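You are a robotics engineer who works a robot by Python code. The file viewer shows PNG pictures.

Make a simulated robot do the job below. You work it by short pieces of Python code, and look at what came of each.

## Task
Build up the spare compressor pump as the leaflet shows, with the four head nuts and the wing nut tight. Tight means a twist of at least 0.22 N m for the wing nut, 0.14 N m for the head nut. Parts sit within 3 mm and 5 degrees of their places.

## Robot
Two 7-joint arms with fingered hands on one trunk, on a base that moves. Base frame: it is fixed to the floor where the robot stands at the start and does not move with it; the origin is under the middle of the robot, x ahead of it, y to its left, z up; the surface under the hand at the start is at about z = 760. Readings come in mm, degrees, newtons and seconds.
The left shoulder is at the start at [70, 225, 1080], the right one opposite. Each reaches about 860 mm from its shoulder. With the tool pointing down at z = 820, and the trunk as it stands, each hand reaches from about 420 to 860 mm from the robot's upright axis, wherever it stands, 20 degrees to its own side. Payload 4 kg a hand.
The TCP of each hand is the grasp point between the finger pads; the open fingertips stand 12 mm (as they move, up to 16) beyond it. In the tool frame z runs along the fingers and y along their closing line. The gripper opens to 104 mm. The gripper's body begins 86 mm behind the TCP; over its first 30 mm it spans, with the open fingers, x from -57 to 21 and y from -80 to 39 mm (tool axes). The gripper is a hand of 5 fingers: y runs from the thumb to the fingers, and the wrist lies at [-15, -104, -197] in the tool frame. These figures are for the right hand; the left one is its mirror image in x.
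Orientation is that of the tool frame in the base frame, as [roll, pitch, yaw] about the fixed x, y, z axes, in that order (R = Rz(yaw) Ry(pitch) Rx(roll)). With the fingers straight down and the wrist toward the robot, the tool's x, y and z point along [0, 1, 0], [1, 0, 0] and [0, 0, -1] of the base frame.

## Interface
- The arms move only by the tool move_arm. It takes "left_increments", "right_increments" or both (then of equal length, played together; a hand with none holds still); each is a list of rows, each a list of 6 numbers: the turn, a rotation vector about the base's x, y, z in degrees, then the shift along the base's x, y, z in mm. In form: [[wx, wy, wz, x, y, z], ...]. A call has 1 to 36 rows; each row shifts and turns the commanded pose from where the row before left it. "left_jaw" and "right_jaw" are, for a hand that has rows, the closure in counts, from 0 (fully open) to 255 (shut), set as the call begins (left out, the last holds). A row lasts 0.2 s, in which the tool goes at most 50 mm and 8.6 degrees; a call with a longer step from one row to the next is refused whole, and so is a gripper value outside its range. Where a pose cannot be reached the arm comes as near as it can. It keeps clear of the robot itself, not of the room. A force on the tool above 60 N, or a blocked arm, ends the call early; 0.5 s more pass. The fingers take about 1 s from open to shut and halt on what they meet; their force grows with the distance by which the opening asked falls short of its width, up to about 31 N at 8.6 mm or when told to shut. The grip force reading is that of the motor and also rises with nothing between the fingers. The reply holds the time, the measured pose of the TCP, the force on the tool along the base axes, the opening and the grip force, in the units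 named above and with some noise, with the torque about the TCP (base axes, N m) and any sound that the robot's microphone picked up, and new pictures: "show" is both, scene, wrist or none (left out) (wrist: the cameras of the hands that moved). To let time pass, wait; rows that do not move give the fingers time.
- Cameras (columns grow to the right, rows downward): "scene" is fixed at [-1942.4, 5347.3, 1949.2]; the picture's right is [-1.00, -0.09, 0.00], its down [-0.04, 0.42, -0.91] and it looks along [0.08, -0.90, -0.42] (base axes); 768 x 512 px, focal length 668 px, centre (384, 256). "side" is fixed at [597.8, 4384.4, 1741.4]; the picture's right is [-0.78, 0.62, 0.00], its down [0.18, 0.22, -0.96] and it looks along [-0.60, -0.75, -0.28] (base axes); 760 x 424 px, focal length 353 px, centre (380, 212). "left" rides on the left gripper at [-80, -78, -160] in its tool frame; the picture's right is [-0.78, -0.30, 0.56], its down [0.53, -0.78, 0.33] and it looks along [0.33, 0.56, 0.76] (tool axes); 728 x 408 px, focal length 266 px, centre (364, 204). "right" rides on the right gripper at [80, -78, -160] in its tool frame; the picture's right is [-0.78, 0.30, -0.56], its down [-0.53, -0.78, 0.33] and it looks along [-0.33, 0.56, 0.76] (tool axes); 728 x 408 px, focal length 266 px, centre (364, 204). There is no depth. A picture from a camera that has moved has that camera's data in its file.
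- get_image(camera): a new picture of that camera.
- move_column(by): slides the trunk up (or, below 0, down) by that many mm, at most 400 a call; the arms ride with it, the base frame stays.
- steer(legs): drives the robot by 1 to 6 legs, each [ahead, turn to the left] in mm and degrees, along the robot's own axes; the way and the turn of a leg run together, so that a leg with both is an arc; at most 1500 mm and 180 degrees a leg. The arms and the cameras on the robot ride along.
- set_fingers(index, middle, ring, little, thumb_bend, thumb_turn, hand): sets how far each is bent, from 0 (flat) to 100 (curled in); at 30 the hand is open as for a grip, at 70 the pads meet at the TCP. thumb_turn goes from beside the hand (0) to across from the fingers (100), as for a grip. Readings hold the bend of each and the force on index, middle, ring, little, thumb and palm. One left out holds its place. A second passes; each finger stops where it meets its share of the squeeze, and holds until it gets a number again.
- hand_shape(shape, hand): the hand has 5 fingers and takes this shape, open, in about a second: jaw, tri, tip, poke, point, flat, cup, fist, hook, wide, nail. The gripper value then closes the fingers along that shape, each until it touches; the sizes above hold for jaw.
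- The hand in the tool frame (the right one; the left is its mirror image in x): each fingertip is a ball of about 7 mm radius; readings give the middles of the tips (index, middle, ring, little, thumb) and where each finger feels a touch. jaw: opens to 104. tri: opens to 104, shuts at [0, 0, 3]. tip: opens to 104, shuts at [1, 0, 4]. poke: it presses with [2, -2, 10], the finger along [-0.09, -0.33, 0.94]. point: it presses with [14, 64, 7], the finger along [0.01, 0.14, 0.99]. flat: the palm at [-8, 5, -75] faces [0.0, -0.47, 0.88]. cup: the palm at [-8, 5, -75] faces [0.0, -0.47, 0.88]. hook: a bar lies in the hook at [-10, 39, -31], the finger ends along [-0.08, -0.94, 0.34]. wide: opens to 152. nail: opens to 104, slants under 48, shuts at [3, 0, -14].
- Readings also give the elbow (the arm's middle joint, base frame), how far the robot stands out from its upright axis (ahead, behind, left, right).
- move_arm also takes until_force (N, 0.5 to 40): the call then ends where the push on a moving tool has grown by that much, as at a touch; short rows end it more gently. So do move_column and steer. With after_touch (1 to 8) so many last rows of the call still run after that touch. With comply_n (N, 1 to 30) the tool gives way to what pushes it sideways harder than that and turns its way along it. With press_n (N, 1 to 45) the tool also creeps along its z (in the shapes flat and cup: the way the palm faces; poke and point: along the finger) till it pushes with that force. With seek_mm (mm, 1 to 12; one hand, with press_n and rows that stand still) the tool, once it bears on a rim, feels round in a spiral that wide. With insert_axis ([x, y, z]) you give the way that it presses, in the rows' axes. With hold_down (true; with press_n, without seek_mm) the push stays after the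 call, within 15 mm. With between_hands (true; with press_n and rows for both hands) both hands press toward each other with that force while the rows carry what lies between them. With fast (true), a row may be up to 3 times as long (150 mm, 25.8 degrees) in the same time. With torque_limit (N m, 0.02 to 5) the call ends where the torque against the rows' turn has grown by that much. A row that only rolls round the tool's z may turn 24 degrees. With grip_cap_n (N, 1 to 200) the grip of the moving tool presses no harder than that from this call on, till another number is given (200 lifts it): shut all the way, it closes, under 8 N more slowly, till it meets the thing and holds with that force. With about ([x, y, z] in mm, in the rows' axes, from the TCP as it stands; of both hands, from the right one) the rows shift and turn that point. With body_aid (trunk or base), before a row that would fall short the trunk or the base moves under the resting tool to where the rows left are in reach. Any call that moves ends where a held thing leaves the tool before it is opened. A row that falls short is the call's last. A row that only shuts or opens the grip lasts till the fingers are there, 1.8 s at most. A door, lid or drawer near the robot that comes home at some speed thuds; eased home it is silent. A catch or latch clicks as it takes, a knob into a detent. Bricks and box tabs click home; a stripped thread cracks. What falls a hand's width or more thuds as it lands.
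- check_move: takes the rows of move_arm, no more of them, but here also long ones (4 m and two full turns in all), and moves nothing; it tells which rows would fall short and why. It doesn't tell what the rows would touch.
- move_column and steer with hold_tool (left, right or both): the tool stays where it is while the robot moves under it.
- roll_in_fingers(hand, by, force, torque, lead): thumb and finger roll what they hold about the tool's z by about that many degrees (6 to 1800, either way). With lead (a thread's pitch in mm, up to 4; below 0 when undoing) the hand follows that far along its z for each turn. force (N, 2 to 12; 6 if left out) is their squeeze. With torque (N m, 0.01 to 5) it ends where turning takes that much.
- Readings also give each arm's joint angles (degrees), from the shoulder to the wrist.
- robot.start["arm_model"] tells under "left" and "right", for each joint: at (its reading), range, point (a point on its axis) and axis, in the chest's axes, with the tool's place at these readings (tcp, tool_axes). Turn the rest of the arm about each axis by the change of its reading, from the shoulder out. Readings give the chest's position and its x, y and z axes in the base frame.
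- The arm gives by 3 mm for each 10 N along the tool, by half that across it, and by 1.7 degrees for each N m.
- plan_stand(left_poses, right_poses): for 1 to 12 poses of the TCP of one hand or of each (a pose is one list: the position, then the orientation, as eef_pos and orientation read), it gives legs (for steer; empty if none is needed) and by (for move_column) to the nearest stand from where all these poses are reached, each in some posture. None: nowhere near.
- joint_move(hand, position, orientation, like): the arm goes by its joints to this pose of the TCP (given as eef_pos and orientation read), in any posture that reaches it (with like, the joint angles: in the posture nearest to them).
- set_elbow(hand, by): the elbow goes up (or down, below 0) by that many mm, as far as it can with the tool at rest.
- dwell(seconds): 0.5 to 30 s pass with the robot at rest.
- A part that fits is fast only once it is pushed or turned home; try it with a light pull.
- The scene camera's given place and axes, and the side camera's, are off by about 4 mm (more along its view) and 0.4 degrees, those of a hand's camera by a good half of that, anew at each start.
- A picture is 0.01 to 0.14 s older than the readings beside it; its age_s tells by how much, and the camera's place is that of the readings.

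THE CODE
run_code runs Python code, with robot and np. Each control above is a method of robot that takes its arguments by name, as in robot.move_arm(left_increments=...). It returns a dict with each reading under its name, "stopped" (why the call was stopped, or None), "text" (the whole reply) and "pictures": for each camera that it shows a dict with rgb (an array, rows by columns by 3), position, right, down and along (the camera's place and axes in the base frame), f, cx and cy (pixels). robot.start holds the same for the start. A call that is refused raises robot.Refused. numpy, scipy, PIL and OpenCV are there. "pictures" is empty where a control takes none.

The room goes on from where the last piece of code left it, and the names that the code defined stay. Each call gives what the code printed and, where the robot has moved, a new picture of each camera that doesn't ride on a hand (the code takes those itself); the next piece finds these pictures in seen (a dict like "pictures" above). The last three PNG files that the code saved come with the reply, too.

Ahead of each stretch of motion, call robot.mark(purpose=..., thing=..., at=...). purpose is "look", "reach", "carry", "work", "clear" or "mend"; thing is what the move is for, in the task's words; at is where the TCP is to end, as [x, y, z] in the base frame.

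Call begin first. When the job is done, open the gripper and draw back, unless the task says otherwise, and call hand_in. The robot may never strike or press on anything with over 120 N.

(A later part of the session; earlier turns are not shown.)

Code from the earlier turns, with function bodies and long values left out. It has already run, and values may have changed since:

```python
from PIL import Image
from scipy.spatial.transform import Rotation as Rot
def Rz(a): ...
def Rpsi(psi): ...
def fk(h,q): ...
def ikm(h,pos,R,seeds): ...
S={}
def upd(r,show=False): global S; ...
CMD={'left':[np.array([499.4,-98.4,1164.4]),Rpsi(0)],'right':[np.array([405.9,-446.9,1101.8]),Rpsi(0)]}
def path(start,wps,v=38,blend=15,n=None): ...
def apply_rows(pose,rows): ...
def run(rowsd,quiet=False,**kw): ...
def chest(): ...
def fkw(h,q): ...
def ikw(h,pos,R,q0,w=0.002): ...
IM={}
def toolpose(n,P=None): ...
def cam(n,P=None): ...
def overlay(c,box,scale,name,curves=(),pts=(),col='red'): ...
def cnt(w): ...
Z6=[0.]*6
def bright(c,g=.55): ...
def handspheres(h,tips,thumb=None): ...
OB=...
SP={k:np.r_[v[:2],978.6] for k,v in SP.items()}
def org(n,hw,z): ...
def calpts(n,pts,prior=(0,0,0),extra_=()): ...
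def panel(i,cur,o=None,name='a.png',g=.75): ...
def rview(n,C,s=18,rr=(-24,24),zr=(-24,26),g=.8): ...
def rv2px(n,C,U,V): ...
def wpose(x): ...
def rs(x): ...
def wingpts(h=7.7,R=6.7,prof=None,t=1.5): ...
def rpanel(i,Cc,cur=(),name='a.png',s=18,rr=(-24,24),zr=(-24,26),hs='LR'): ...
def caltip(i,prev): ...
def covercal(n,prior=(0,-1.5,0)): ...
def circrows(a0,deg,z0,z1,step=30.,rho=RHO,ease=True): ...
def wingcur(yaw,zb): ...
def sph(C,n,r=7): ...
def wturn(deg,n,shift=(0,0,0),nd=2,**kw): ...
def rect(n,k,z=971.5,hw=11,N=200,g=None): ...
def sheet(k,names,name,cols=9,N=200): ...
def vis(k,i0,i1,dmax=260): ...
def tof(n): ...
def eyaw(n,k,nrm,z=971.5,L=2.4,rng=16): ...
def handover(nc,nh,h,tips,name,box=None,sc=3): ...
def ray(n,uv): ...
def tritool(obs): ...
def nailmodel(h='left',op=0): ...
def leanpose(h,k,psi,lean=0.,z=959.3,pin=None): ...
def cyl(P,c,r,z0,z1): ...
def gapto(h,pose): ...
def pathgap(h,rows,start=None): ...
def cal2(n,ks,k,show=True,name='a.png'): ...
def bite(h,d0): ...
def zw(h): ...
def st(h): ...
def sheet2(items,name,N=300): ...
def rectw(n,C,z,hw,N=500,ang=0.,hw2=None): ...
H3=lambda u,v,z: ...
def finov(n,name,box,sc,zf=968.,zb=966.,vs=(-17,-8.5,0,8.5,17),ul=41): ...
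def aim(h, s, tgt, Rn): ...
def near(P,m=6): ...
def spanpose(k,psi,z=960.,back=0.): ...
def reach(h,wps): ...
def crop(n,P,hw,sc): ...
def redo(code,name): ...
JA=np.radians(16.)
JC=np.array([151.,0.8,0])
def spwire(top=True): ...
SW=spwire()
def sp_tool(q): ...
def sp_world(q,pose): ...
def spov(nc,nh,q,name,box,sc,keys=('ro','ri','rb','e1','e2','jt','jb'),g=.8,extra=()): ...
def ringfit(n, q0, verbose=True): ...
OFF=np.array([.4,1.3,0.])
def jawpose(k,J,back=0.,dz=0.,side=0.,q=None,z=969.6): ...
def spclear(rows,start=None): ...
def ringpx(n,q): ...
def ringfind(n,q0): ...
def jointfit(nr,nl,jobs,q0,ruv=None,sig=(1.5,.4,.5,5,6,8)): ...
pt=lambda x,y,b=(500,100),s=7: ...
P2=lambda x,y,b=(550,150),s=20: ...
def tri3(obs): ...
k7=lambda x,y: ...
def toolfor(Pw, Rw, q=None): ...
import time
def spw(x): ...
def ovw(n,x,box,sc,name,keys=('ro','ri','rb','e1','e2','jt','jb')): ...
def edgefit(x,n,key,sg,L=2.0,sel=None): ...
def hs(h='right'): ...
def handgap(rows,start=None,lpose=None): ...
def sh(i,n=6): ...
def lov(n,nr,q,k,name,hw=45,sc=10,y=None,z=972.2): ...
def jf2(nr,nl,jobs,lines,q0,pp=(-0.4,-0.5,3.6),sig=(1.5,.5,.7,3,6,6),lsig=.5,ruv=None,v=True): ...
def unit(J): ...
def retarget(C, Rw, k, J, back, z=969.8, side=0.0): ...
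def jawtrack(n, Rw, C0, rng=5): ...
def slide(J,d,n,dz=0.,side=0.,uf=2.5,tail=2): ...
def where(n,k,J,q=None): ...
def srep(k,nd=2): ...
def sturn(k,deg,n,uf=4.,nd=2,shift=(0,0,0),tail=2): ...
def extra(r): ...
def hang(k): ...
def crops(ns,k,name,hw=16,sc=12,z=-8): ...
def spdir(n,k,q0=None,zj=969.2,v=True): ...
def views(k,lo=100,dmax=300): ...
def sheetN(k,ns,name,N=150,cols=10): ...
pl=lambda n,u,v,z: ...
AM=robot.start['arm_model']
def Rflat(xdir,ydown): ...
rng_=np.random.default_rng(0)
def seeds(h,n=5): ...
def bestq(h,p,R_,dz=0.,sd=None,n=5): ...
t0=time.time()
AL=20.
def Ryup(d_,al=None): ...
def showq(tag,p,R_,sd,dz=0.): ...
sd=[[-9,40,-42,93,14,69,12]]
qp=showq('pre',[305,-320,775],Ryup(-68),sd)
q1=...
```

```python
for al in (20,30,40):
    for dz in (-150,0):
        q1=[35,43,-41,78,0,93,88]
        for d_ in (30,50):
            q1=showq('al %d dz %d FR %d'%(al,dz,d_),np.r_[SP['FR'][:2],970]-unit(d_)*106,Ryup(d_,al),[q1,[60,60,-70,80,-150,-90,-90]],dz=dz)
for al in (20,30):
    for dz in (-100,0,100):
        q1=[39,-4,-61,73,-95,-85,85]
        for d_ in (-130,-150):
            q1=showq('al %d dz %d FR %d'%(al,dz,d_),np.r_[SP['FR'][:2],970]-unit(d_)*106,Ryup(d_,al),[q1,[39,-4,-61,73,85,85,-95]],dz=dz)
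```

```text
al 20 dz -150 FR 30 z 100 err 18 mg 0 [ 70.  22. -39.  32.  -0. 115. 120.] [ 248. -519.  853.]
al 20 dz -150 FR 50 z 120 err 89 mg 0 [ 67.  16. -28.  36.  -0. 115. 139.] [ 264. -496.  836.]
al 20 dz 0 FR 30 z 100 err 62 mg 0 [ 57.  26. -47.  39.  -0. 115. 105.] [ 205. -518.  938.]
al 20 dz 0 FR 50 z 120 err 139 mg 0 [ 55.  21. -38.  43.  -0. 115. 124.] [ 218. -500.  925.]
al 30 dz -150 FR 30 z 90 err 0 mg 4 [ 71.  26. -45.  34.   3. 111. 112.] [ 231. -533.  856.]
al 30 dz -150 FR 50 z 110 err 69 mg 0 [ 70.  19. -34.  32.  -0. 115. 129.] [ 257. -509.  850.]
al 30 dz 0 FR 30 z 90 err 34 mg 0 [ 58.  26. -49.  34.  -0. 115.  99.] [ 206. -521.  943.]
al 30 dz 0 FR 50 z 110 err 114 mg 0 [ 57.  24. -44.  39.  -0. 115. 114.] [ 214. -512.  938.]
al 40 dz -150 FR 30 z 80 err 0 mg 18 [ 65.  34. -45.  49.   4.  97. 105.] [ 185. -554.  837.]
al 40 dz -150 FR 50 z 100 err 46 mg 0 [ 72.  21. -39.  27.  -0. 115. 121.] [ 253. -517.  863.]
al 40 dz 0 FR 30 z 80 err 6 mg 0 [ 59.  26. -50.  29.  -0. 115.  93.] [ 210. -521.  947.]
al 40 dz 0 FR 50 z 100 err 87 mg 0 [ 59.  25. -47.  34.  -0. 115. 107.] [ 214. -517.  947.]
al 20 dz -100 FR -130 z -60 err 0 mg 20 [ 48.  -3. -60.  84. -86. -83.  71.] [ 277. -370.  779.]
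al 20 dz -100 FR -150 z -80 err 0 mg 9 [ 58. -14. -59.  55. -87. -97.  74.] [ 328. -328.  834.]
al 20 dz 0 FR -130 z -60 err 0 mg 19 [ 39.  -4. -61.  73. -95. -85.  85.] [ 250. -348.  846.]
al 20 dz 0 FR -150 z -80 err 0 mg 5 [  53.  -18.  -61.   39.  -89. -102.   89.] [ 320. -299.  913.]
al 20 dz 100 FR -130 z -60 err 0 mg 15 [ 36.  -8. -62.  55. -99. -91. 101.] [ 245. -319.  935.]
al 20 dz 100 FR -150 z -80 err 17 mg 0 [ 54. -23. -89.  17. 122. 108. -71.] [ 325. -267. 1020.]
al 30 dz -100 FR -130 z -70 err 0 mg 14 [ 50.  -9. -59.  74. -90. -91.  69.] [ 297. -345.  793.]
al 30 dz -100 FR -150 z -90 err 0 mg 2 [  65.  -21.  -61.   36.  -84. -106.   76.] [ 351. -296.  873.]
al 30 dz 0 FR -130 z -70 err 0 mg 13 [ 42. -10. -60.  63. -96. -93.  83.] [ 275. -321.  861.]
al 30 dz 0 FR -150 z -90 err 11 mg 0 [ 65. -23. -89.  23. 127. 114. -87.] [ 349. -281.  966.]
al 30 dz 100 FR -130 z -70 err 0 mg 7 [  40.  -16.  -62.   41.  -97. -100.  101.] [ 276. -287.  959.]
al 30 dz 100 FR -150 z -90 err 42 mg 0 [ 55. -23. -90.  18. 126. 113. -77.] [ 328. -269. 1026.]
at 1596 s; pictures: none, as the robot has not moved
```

```python
AL=18.
def benchd(P):
    u=P[:,:2]@unit(-13.6)[:2];du=425-u;dzz=P[:,2]-761
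    return np.where((du>0)&(dzz>0),np.hypot(du,dzz),np.maximum(du,dzz))
print([np.round(np.array(p)@unit(-13.6)[:2],1) for p in ((472.7,141),(389.9,-200.9),(366.1,-294.4),(338.3,-413.9),(349.6,-365.2),(373.6,-264.1),(296.3,-583.6))])
ring0=np.array([347,-301.5,763.4]);d0=-68.3
Rg=Ryup(d0);g1=[ring0+unit(d0)*16+OFF-Rg@[0,-.4,3.5],Rg];pre=[g1[0]-Rg[:,2]*45+[0,0,2],Rg]
print(g1[0],pre[0],Rot.from_matrix(Rg).as_euler('xyz',degrees=True))
qp=showq('pre',pre[0],Rg,[[-18,45,-49,102,33,73,-19]])
q0=np.array(S['right_joint angles']);tipsO=[[9,25,4],[-9,25,4],[-25.5,-7.3,-57],[-36,-8,-62],[0,-25,3]];H=handspheres('right',tipsO)
for t in np.linspace(0,1,11):
    p,R_,pts=fkw('right',q0*(1-t)+qp*t);P=H[:,:3]@R_.T+p
    print('%.1f'%t,np.round(p),'bench %.0f'%(benchd(P)-H[:,3]).min(),'pump %.0f'%min((OB[k](P)-H[:,3]).min() for k in ('cyl','head','crank','cover')),'el',np.round(pts[3]),'wr',np.round(pts[5]))
mid_=[np.array([335,-325,900.]),Rot.from_rotvec(Rot.from_matrix(Rg@CMD['right'][1].T).as_rotvec()*.5).as_matrix()@CMD['right'][1]]
rows=path(CMD['right'],[mid_,pre],v=38,blend=50);print(len(rows),robot.check_move(right_increments=rows)['text'][:600])
```

```text
[np.float64(426.3), np.float64(426.2), np.float64(425.1), np.float64(426.1), np.float64(425.7), np.float64(425.2), np.float64(425.2)]
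[ 349.8 -315.3  763.8] [ 304.9 -318.2  765.8] [90.   0.  93.7]
pre z 4 err 0 mg 41 [-17.  44. -49. 100.  31.  74. -16.] [-119. -435.  853.]
0.0 [ 454. -319.  978.] bench 204 pump 54 el [ 166. -581. 1073.] wr [ 397. -402. 1178.]
0.1 [ 498. -307.  948.] bench 168 pump 26 el [ 158. -578. 1029.] wr [ 407. -416. 1120.]
0.2 [ 533. -304.  920.] bench 135 pump 4 el [ 143. -572.  987.] wr [ 408. -427. 1059.]
0.3 [ 556. -309.  893.] bench 104 pump -16 el [ 123. -561.  948.] wr [ 401. -433.  996.]
0.4 [ 564. -319.  865.] bench 73 pump -27 el [  97. -548.  915.] wr [ 385. -433.  934.]
0.5 [ 557. -331.  837.] bench 44 pump -48 el [  66. -532.  887.] wr [ 359. -429.  873.]
0.6 [ 533. -341.  812.] bench -1 pump -19 el [  32. -514.  865.] wr [ 324. -421.  817.]
0.7 [ 494. -345.  790.] bench -24 pump -16 el [  -5. -495.  851.] wr [ 281. -407.  765.]
0.8 [ 442. -343.  774.] bench -23 pump 39 el [ -43. -475.  844.] wr [ 230. -390.  721.]
0.9 [ 378. -334.  766.] bench -32 pump 106 el [ -81. -455.  845.] wr [ 172. -369.  686.]
1.0 [ 305. -318.  766.] bench 40 pump 184 el [-119. -435.  853.] wr [ 109. -346.  661.]
17 right hand would fall short: row 6, 7, 8, 9, 10 (row 6: joint 4 at its end (1 is at the shoulder); short by 4.0 mm and 1.0 degrees; another posture of the arm reaches the last pose; with body_aid the robot looks for a place from which the rows are in reach)
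right fingertips at the last pose, as now bent (base frame): [[308.0, -310.0, 770.0], [309.0, -329.0, 768.0], [242.0, -348.0, 762.0], [238.0, -360.0, 761.0], [307.0, -319.0, 764.0]]
at 1599 s; pictures: scene, side
```

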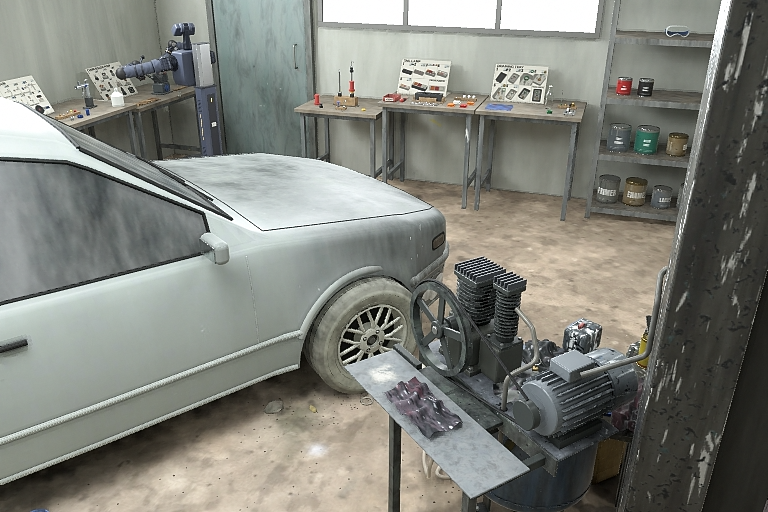

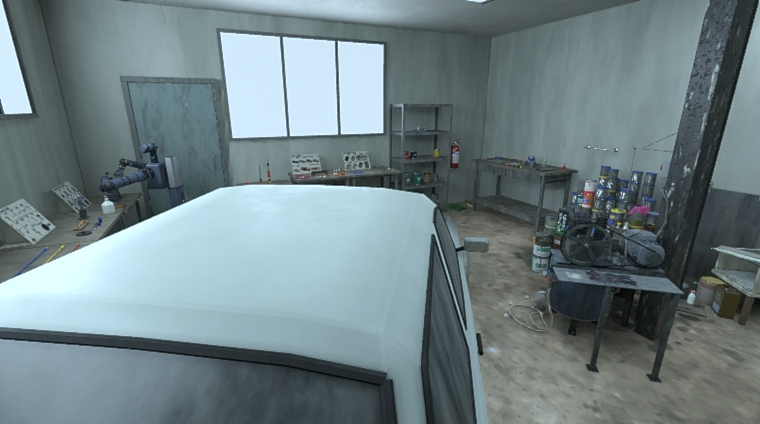

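```python
def Rtilt(zd,t):
    # t=0: fingers down with tool y along zd; t=90: fingers level along zd, y up
    return Rz(zd)@Rot.from_euler('y',-t,degrees=True).as_matrix()@Rpsi(0)
print(np.round(Rtilt(3.7,90)-Rg,2).max())
def trace(rows,tips=None,start=None,q0=None,v=True,ks=('cyl','head','crank','cover','rack')):
    H=handspheres('right',S['right_fingertips'] if tips is None else tips);pose=start or CMD['right'];q_=np.array(S['right_joint angles'] if q0 is None else q0);out=[]
    for i,r_ in enumerate(rows):
        pose=apply_rows(pose,[np.array(r_)]);P=H[:,:3]@pose[1].T+pose[0];q_,e,mg=ikw('right',pose[0],pose[1],q_,w=.02)
        out.append((i,np.round(pose[0]),round((benchd(P)-H[:,3]).min()),round(min((OB[k](P)-H[:,3]).min() for k in ks)),round(e),round(mg),np.round(q_)))
        if v: print(*out[-1])
    return out
wps=[[np.array([385,-320,880.]),Rtilt(48,32)],[np.array([322,-322,800.]),Rtilt(32,72)],pre]
rows=path(CMD['right'],wps,v=38,blend=50);print(len(rows),robot.check_move(right_increments=rows)['text'][:300]);_=trace(rows,tipsO)
```

```text
0.0
18 every row is in reach
right fingertips at the last pose, as now bent (base frame): [[307.0, -310.0, 771.0], [309.0, -329.0, 769.0], [242.0, -348.0, 763.0], [238.0, -360.0, 762.0], [307.0, -319.0, 765.0]]
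0 [ 449. -319.  969.] 194 56 0 28 [ 83.  44. -68. 116.  97. -70.  -8.]
1 [ 438. -319.  954.] 176 56 0 24 [ 78.  49. -66. 120.  96. -63. -10.]
2 [ 424. -320.  935.] 154 60 0 20 [ 70.  55. -65. 124.  97. -55. -15.]
3 [ 410. -320.  916.] 132 65 0 17 [ 61.  61. -62. 127.  99. -45. -22.]
4 [ 397. -320.  897.] 111 77 0 15 [ 51.  66. -59. 129. 104. -37. -34.]
5 [ 385. -320.  880.] 92 90 0 15 [ 36.  69. -51. 129. 113. -30. -49.]
6 [ 373. -320.  866.] 75 103 0 15 [ 13.  66. -33. 129. 120. -29. -64.]
7 [ 363. -321.  852.] 60 116 0 16 [ -7.  56. -15. 128. 121. -36. -73.]
8 [ 353. -321.  839.] 47 125 0 18 [-18.  42.  -4. 126. 120. -45. -80.]
9 [ 343. -321.  827.] 37 136 0 21 [-23.  28.   3. 123. 119. -55. -86.]
10 [ 334. -321.  815.] 31 146 0 25 [-26.  17.   9. 119. 120. -63. -92.]
11 [ 326. -321.  804.] 30 155 0 29 [-28.   9.  12. 115. 123. -69. -99.]
12 [ 320. -321.  794.] 31 162 0 27 [ -30.    4.   14.  112.  126.  -72. -106.]
13 [ 316. -320.  787.] 33 168 0 23 [ -32.    0.   14.  109.  129.  -73. -113.]
14 [ 312. -320.  780.] 36 173 0 20 [ -33.   -3.   14.  107.  133.  -74. -121.]
15 [ 309. -319.  773.] 38 178 0 17 [ -34.   -6.   14.  104.  137.  -75. -128.]
16 [ 306. -318.  768.] 39 182 0 15 [ -34.   -8.   13.  101.  141.  -77. -133.]
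17 [ 305. -318.  766.] 40 184 0 14 [ -34.   -9.   13.  100.  142.  -78. -135.]
at 1601 s; pictures: scene, side
```

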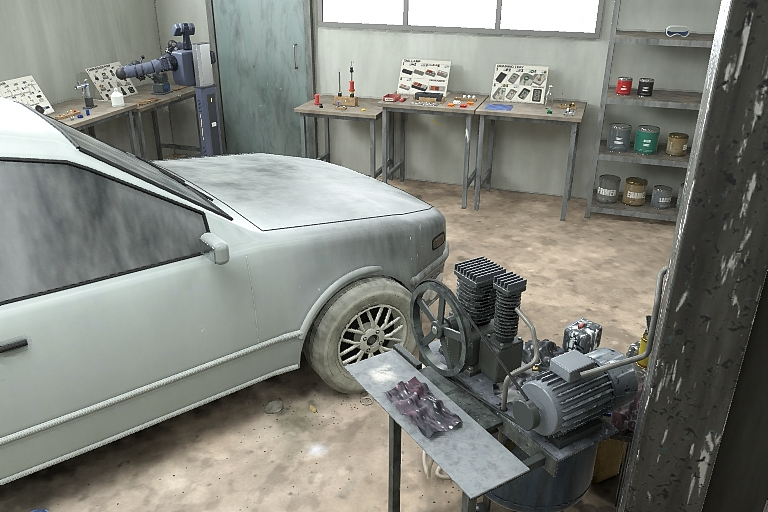

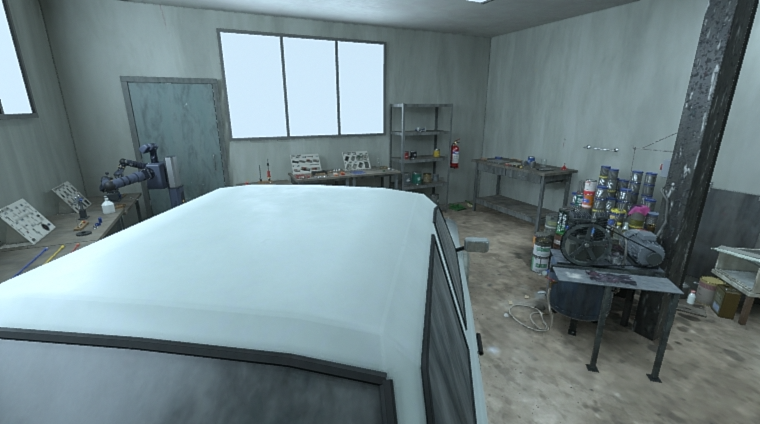

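```python
def longrows(start,wps):
    rows=[];pose=start
    for w in wps:
        rows.append([float(x) for x in np.r_[Rot.from_matrix(w[1]@pose[1].T).as_rotvec(degrees=True),np.array(w[0])-pose[0]]]);pose=[np.array(w[0],float),w[1]]
    return rows
def np_(k,d_,back=0,L=106): return [np.r_[SP[k][:2],970]-unit(d_)*(L+back),Ryup(d_)]
seq=[g1,[g1[0]+[0,0,60],Rg],[np.array([370,-345,960.]),Ryup(-20)],np_('NL',-7),np_('NL',-32),np_('NR',-39),np_('NL',-50,40),np_('FL',-65),np_('FL',-95),np_('FL',-110,30),np_('FR',-130),np_('FR',-148)]
print(robot.check_move(right_increments=rows+longrows(pre,seq))['text'][:700])
```

```text
right hand would fall short: row 27, 28, 29, 30 (row 27: the arm would meet the robot's body; short by 37.0 mm and 21.0 degrees; the last pose is in reach with the trunk moved by 50.0 mm; with body_aid the robot looks for a place from which the rows are in reach)
right fingertips at the last pose, as now bent (base frame): [[669.0, -395.0, 975.0], [650.0, -400.0, 973.0], [619.0, -338.0, 967.0], [606.0, -336.0, 966.0], [660.0, -397.0, 969.0]]
at 1603 s; pictures: scene, side
```

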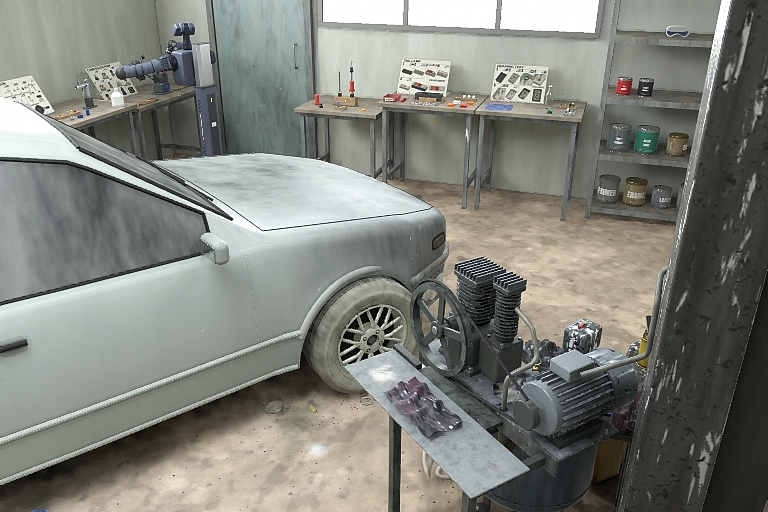

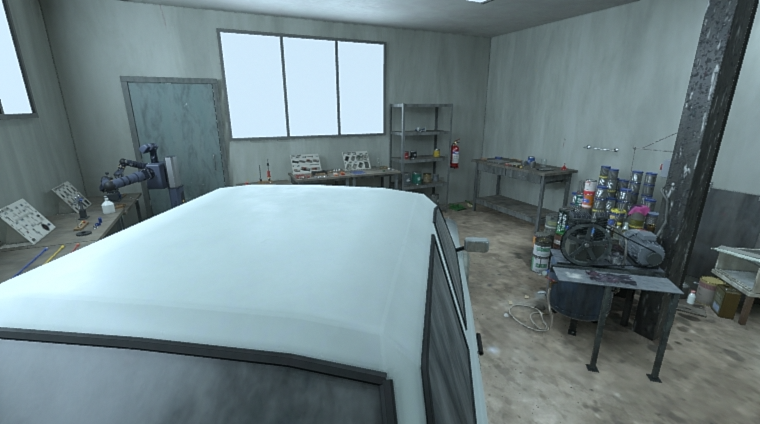

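```python
robot.mark(purpose='mend',thing='spanner',at=[float(v) for v in g1[0]])
run({'right':rows+[Z6]},right_jaw=cnt(30),grip_cap_n=200);hs()
DL=IM['L246']['d'].copy();sh(247,6)
Image.fromarray(cam('R247')['rgb']).resize((1456,816),Image.LANCZOS).save('b.png')
Image.fromarray(cam('L247')['rgb']).resize((1456,816),Image.LANCZOS).save('c.png')
```

```text
right t 1607.6 pos [304.8, -319.7, 767.4] cmd [ 304.9 -318.2  765.8] rpy [90.2, 0.1, 93.6] F [0.1, -0.4, -0.4] T [-0.01, 0.01, -0.03] 
  w 30.1 gf 0.1 [0.0, 0.0, 0.1, 0.0, 0.0, 0.0] q [-35.9, 1.4, 3.8, 100.6, 152.7, -71.4, -144.5] el [-115.7, -195.4, 813.3] chest z 1093.4
1607.6 w 30.1 ff [0.0, 0.0, 0.1, 0.0, 0.0, 0.0] tips [[9.1, 21.8, 3.2], [-9.2, 22.5, 4.7], [-0.1, -22.9, 3.1]] touch None F [0.1, -0.4, -0.4] T [-0.01, 0.01, -0.03]
at 1612 s; pictures: scene, side, b.png, c.png
```

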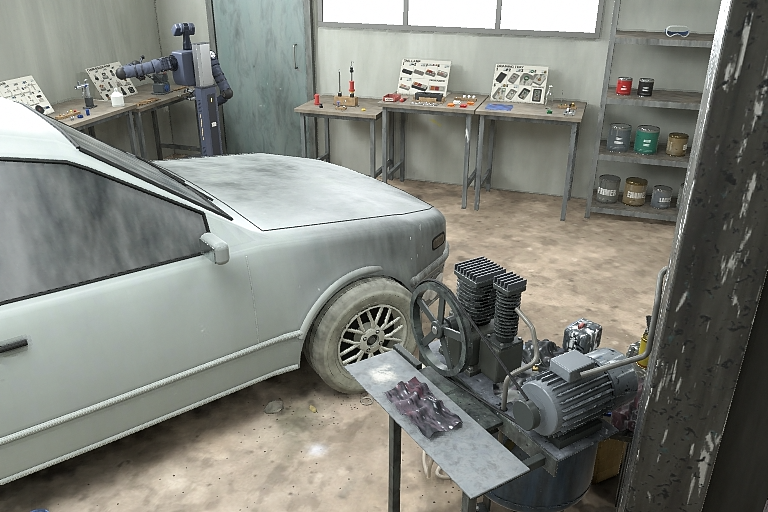

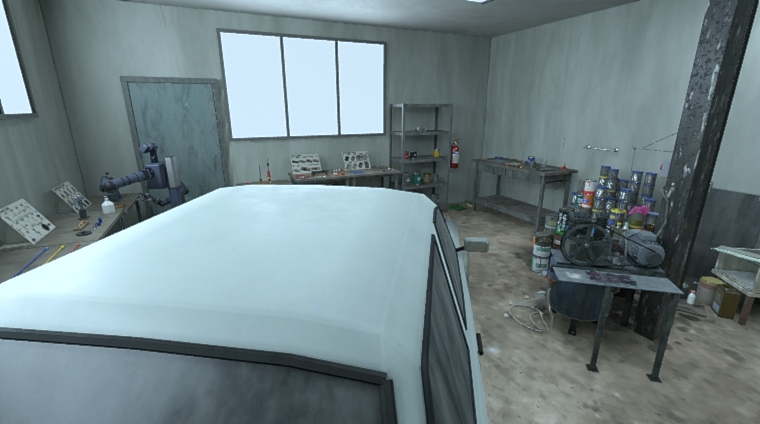

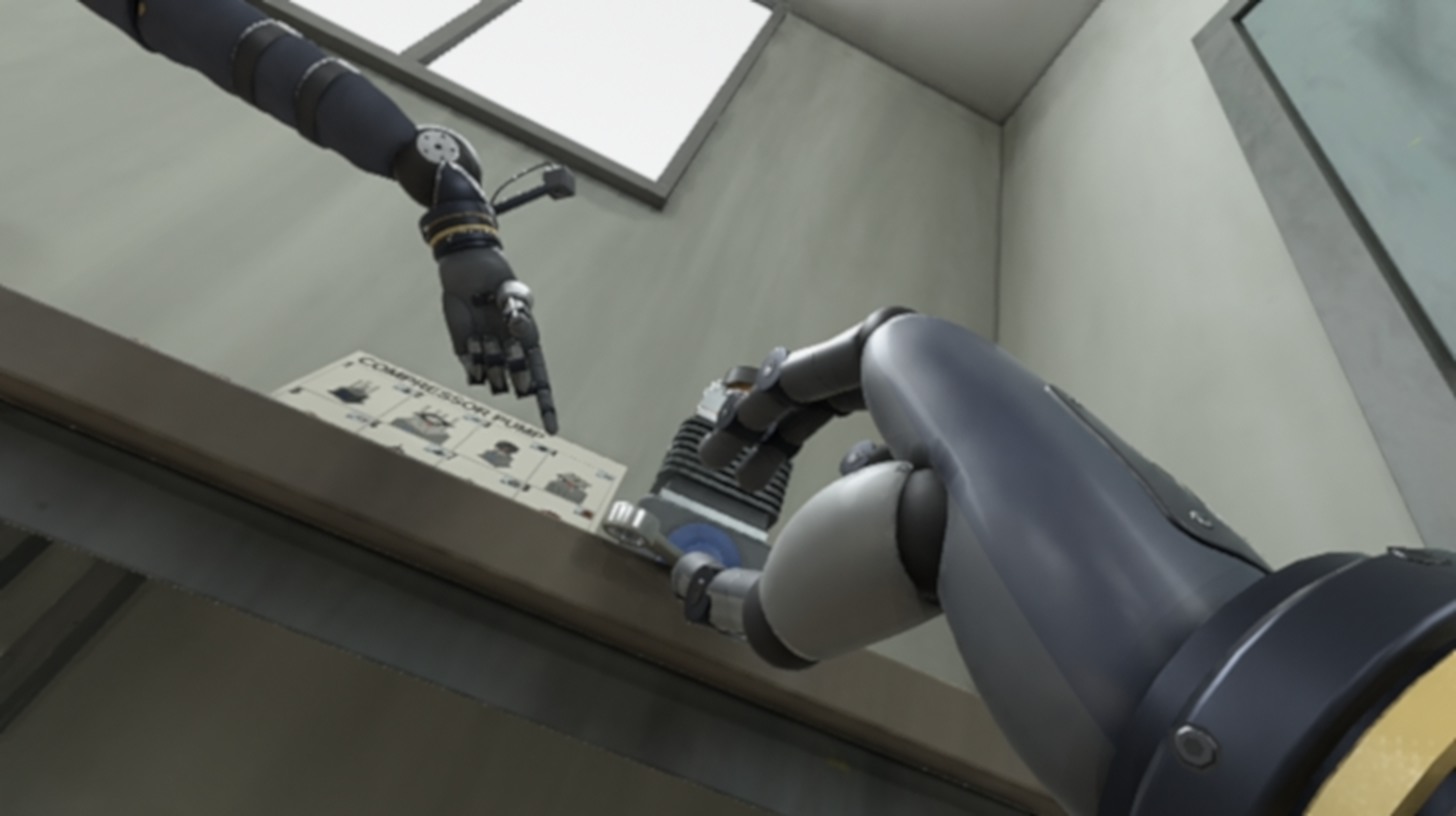

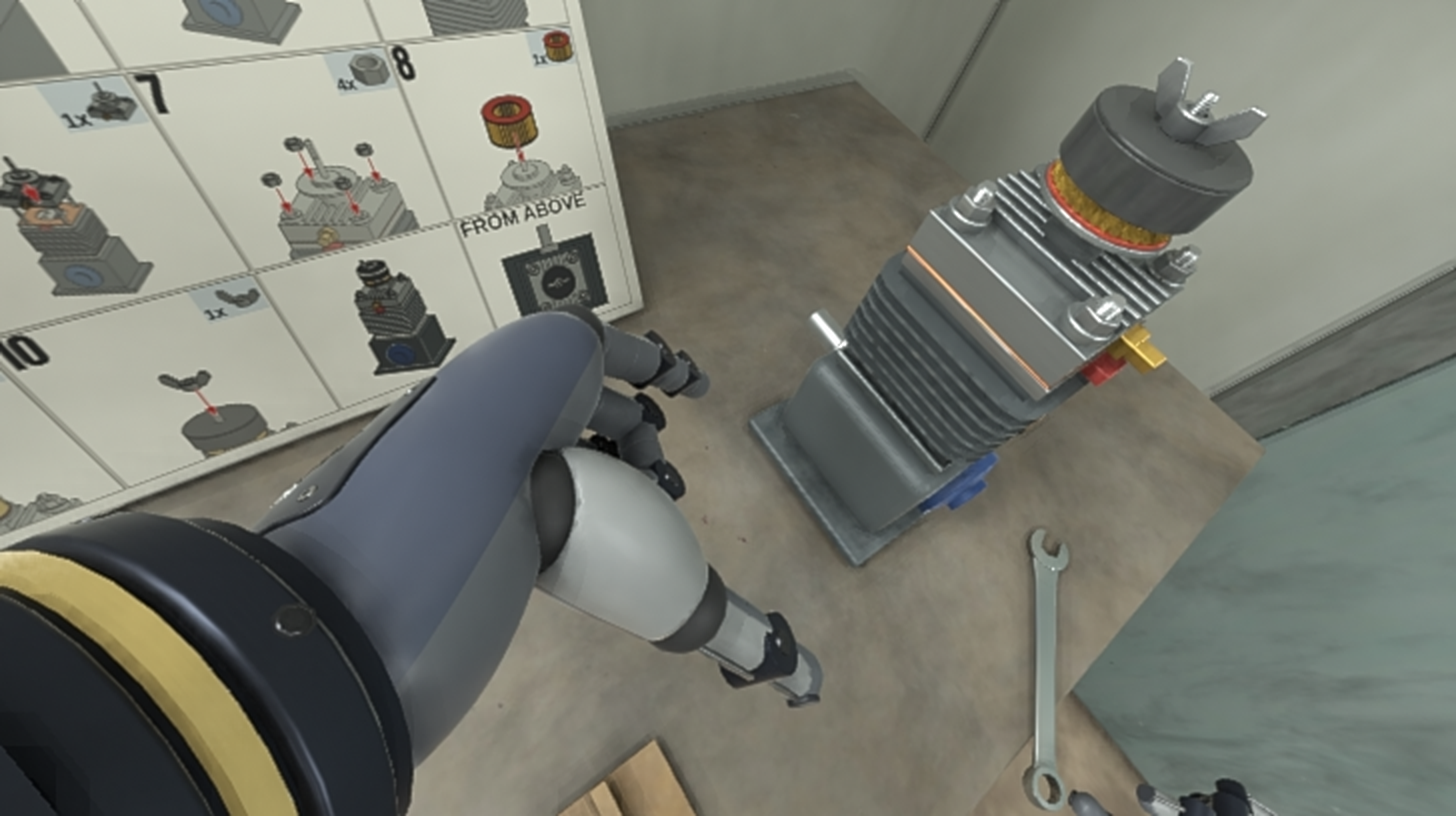

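```python
SWA={k:v.copy() for k,v in SW.items()};JCA=JC.copy();JAA=JA
SW={k:v*[1,-1,1] for k,v in SWA.items()};JC=JCA*[1,-1,1];JA=-JAA      # B side up
xs=np.r_[ring0,d0,0,0]
edge=np.array([np.r_[425.6*unit(-13.6)[:2]+unit(76.4)[:2]*t,761] for t in np.linspace(-300,-150,8)])
def ovw2(n,x,box,sc,name,extra=()):
    o,Rw=spw(x);overlay(bright(cam(n),.8),box,sc,name,[(SW[k]@Rw.T+o,'red' if k not in('rb','jb','rib') else 'yellow') for k in ('ro','ri','rb','rib','e1','e2','jt','jb')]+[(edge,'lime')]+list(extra))
ovw2('R247',xs,(285,230,365,300),12,'b.png');ovw2('L247',xs,(490,255,570,408),6,'a.png')
```

```text
at 1612 s; pictures: b.png, a.png
```

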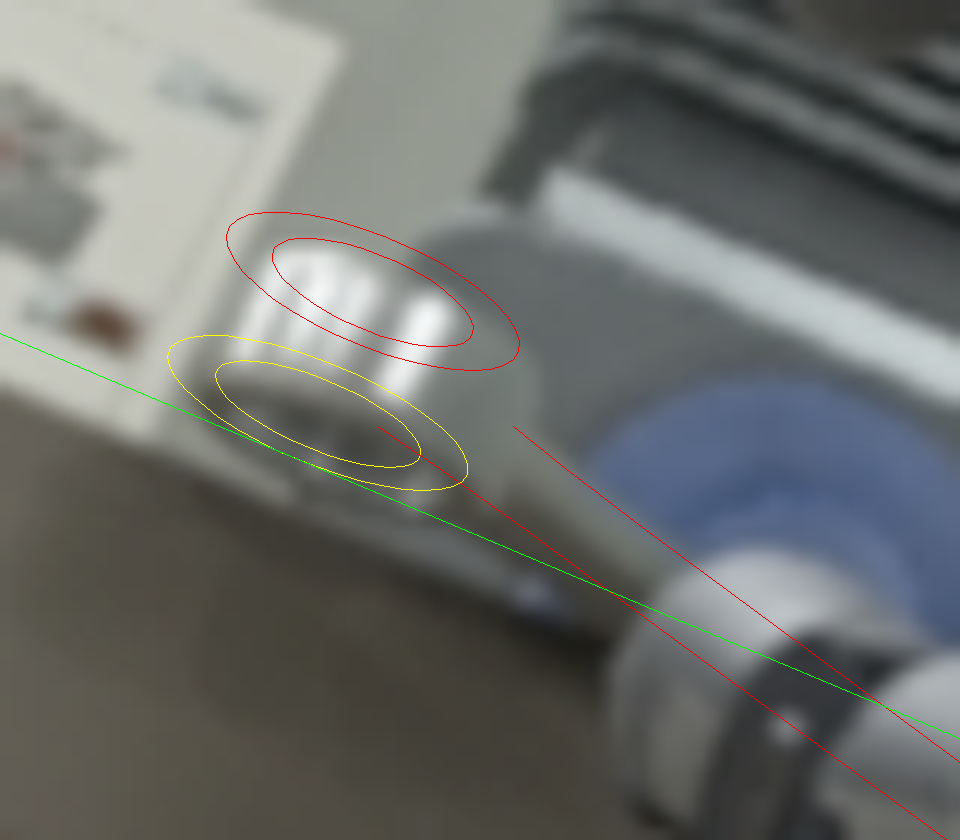

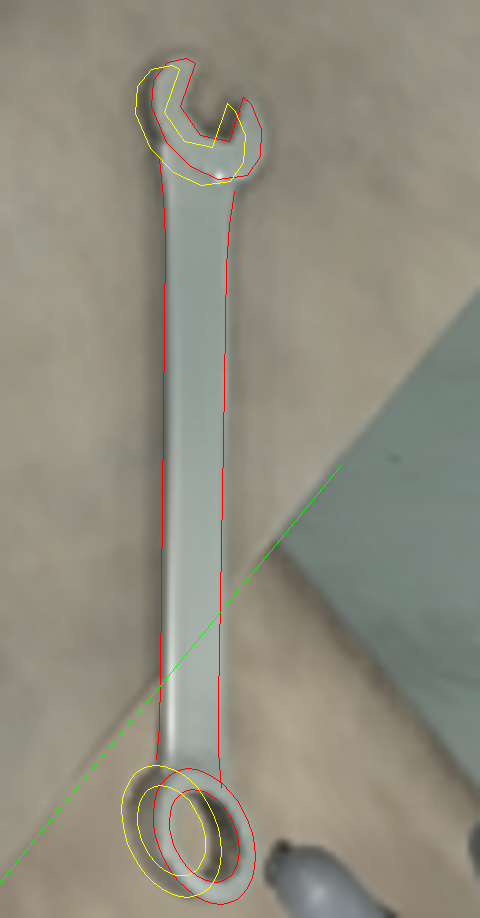

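```python
g1=[np.array([349.6,-314.6,761.4]),Rg]
rows=path(CMD['right'],[[g1[0]-Rg[:,2]*12,Rg]],n=5)
run({'right':rows},quiet=True)
r=run({'right':path(CMD['right'],[g1],n=5)+[Z6]},until_force=3);hs()
sh(248,6)
def balls(n): 
    p,R_=toolpose(n);T=np.array([S['right_fingertips'][i] for i in (0,1,4)]);return T@R_.T+p
B=balls('R248');print(np.round(B,1),'s,v',np.round([[(b-ring0)@unit(d0),(b-ring0)@unit(d0+90)] for b in B],1))
ovw2('R248',xs,(295,215,395,300),10,'b.png');ovw2('L248',xs,(480,320,600,408),9,'a.png')
```

```text
right t 1617.0 pos [348.7, -315.5, 763.5] cmd [ 349.6 -314.6  761.4] rpy [90.2, 0.1, 93.7] F [-1.7, -0.2, -1.2] T [0.0, 0.03, -0.01] 
  w 30.1 gf 0.2 [0.0, 0.0, 0.0, 0.0, 1.1, 0.0] q [-30.2, -0.3, 1.1, 97.6, 150.6, -67.9, -145.2] el [-87.4, -201.8, 793.6] chest z 1093.0
1617.0 w 30.1 ff [0.0, 0.0, 0.0, 0.0, 1.1, 0.0] tips [[9.1, 21.8, 3.2], [-9.2, 22.5, 4.7], [0.0, -23.8, 2.8]] touch [None, None, [-5.4, -25.2, 11.2]] F [-1.7, -0.2, -1.2] T [0.0, 0.03, -0.01] 
[[ 351.6 -306.7  785.2]
 [ 354.3 -324.9  785.9]
 [ 351.7 -315.9  739.6]] s,v [[ 6.5  2.4]
 [24.4 -1.8]
 [15.1 -1. ]]
at 1621 s; pictures: scene, side, b.png, a.png
```

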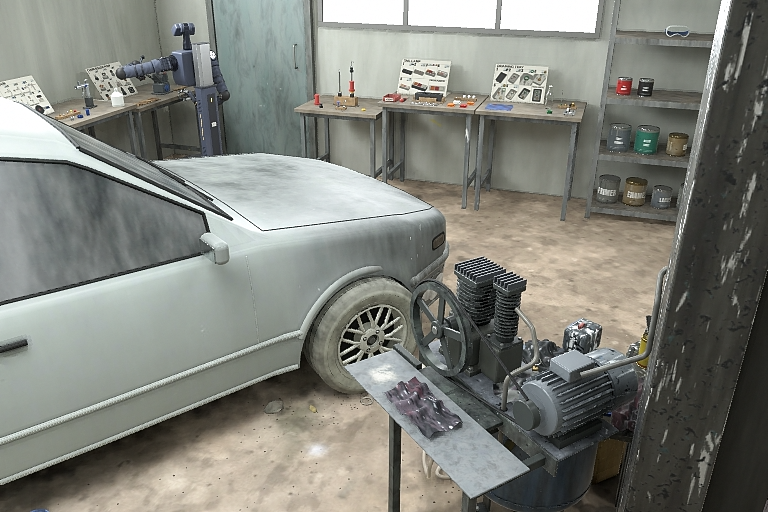

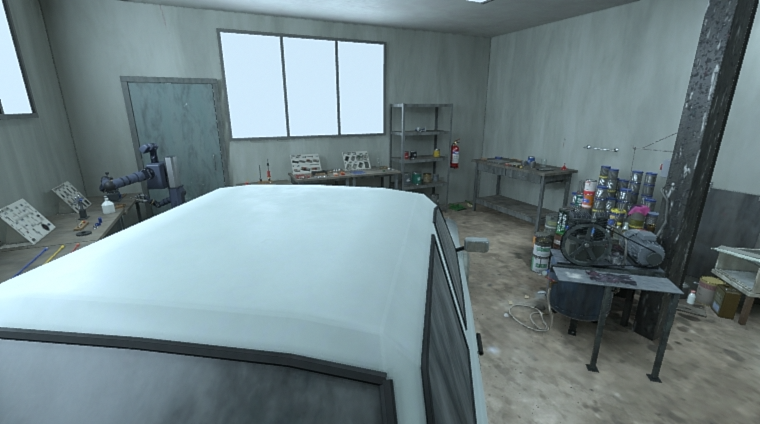

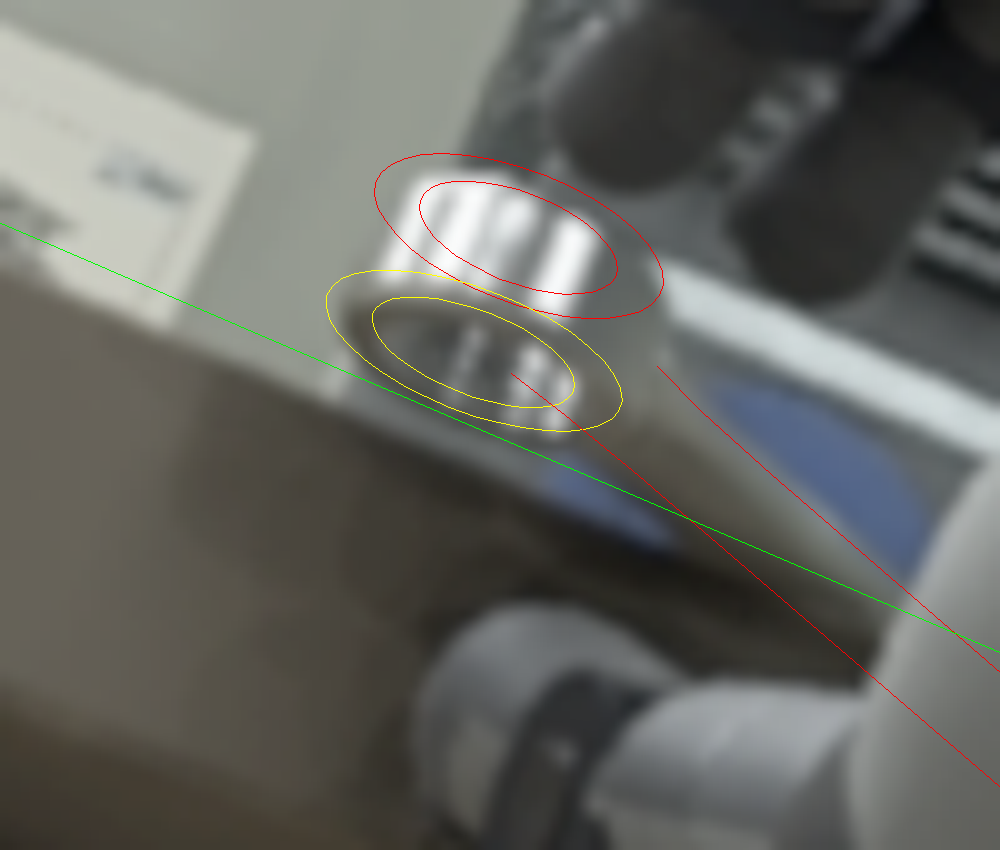

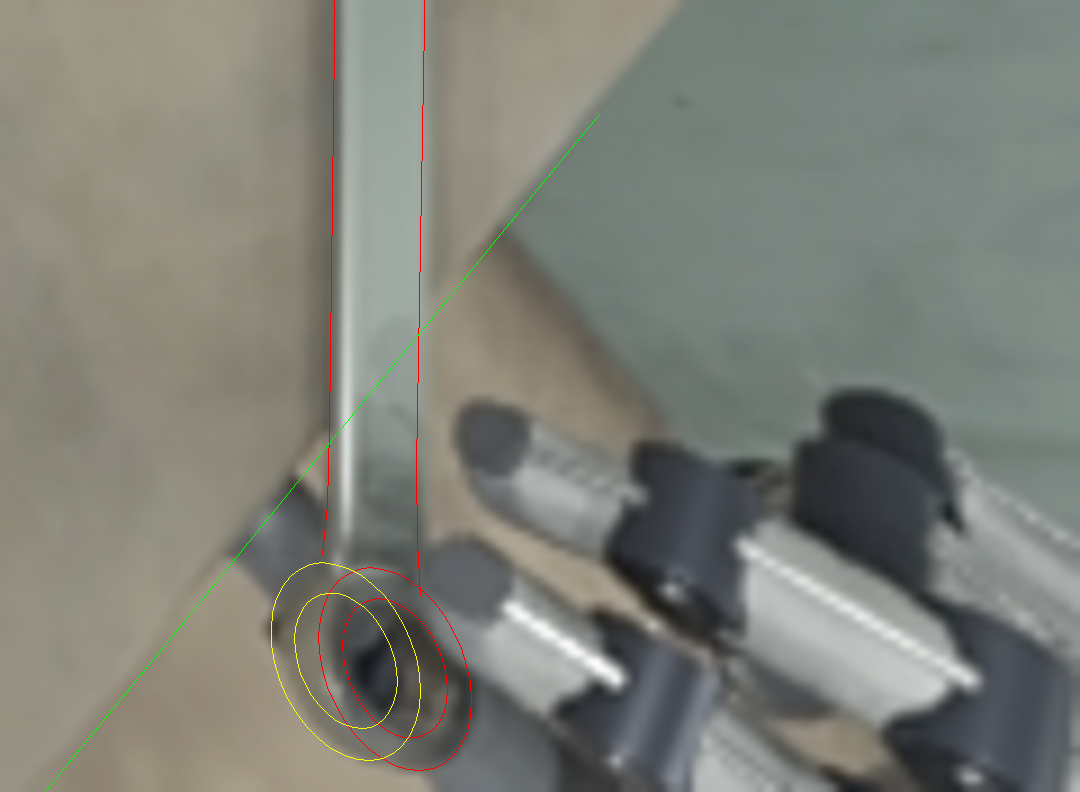

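```python
nb=unit(-13.6)
run({'right':[[0,0,0,*map(float,-nb*1.6+[0,0,-.7])]]+[Z6]*6},quiet=True,right_jaw=255,grip_cap_n=6);hs()
if S['right_finger forces'][4]<3: upd(robot.dwell(seconds=0.5));hs()
sh(249,4)
ovw2('R249',xs,(295,215,395,300),10,'b.png');ovw2('L249',xs,(480,255,600,408),6,'a.png')
```

```text
1625.3 w 0.8 ff [5.0, 2.6, 0.0, 0.0, 4.6, 0.1] tips [[9.8, 7.4, 4.9], [-7.8, 5.4, 3.7], [-0.1, -10.4, 3.7]] touch [[9.1, 2.1, 4.8], [-8.3, -0.7, 4.9], [1.9, -4.7, 3.1]] F [-0.02, -0.09, 1.43] T [-0.01, -0.04, 0.02]
at 1628 s; pictures: scene, side, b.png, a.png
```

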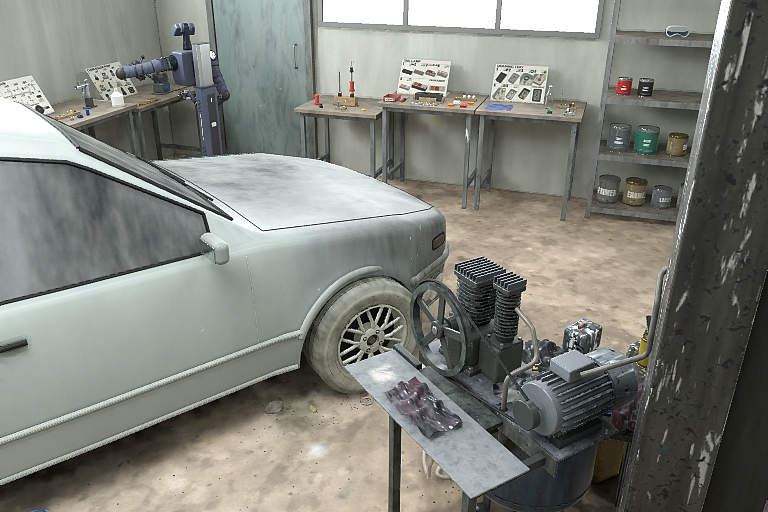

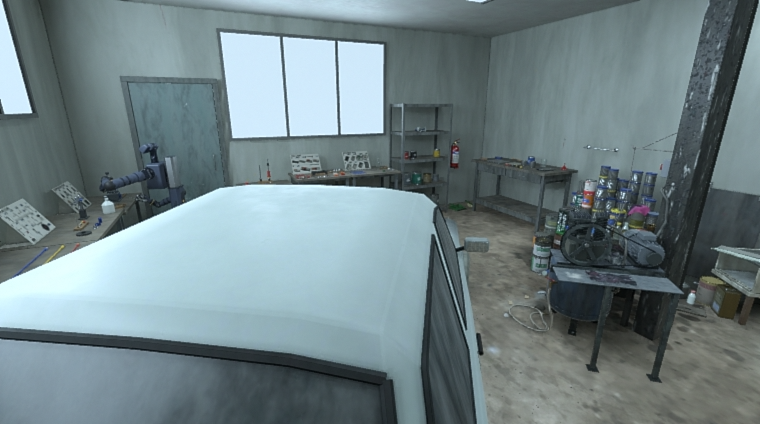

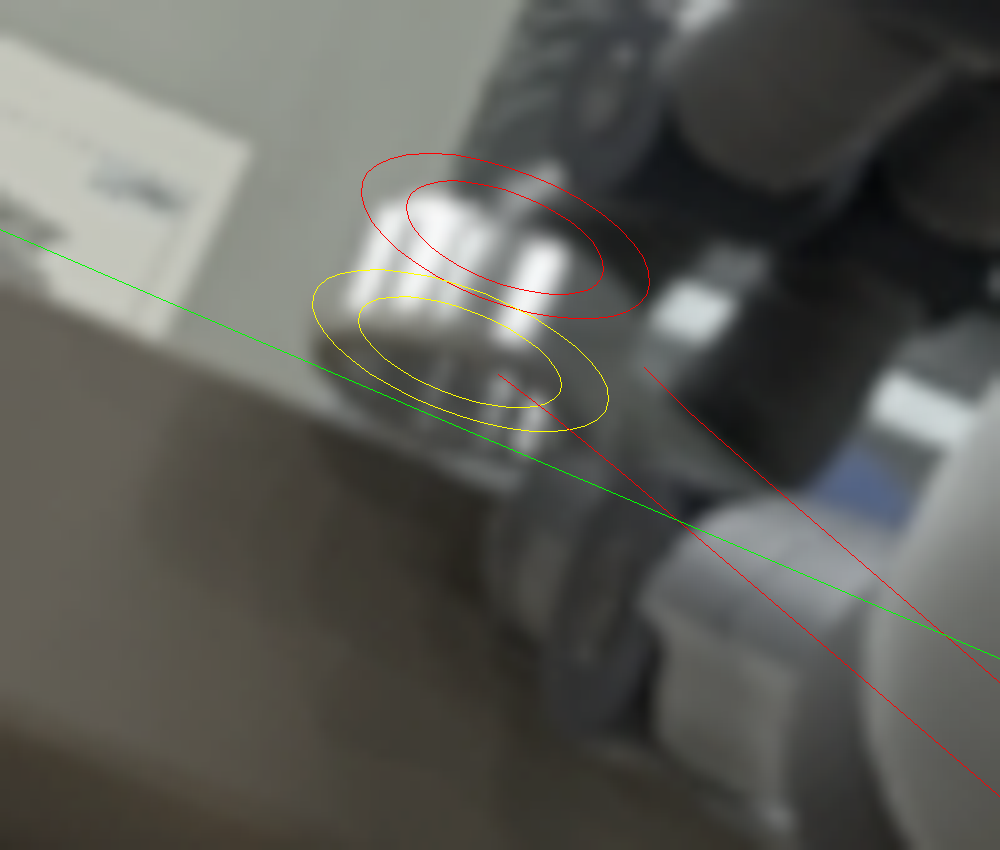

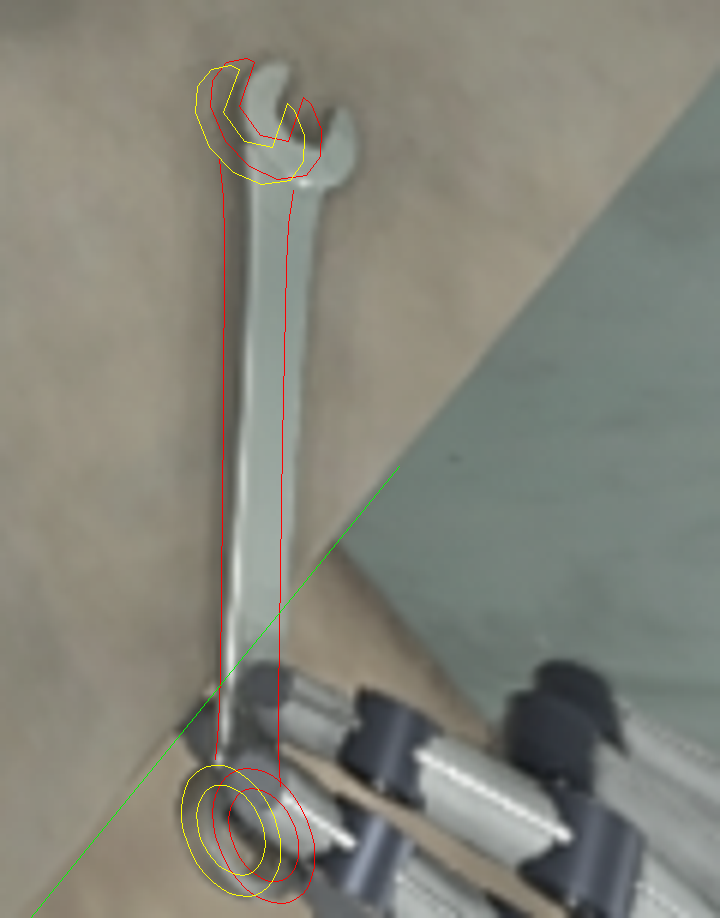

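```python
p,R_=CMD['right'];Pn=p+R_@[0,0,3.5]
R2=Rz(8.5)@R_;t2=[Pn-nb*23+[0,0,1.2]-R2@[0,0,3.5],R2]
run({'right':path(CMD['right'],[t2],n=9)+[Z6]});hs()
sh(250,4)
B=balls('R250');print(np.round(B,1))
xs2=np.r_[ring0-nb*24,-60,0,0]
ovw2('R250',xs2,(295,215,395,300),10,'b.png');ovw2('L250',xs2,(480,255,600,408),6,'a.png')
```

```text
right t 1632.5 pos [325.3, -310.9, 764.0] cmd [ 325.8 -309.3  761.9] rpy [90.3, -0.1, 102.2] F [0.1, 0.4, 1.5] T [0.0, -0.04, 0.0] 
  w 1.0 gf 5.8 [3.9, 1.8, 0.0, 0.0, 6.0, 0.0] q [-30.8, 5.1, 0.8, 97.8, 150.7, -71.9, -139.2] el [-105.4, -224.2, 798.9] chest z 1093.0
1632.5 w 1.0 ff [3.9, 1.8, 0.0, 0.0, 6.0, 0.0] tips [[9.8, 7.4, 4.9], [-9.4, 5.0, 4.7], [-0.3, -10.0, 2.5]] touch [[8.2, 1.7, 4.4], [-9.2, 0.5, 3.7], [3.1, -6.1, 2.5]] F [0.1, 0.4, 1.5] T [0.0, -0.04, 0.0] 
[[ 328.4 -301.3  771.4]
 [ 332.2 -320.1  769. ]
 [ 328.1 -311.7  754. ]]
at 1636 s; pictures: scene, side, b.png, a.png
```

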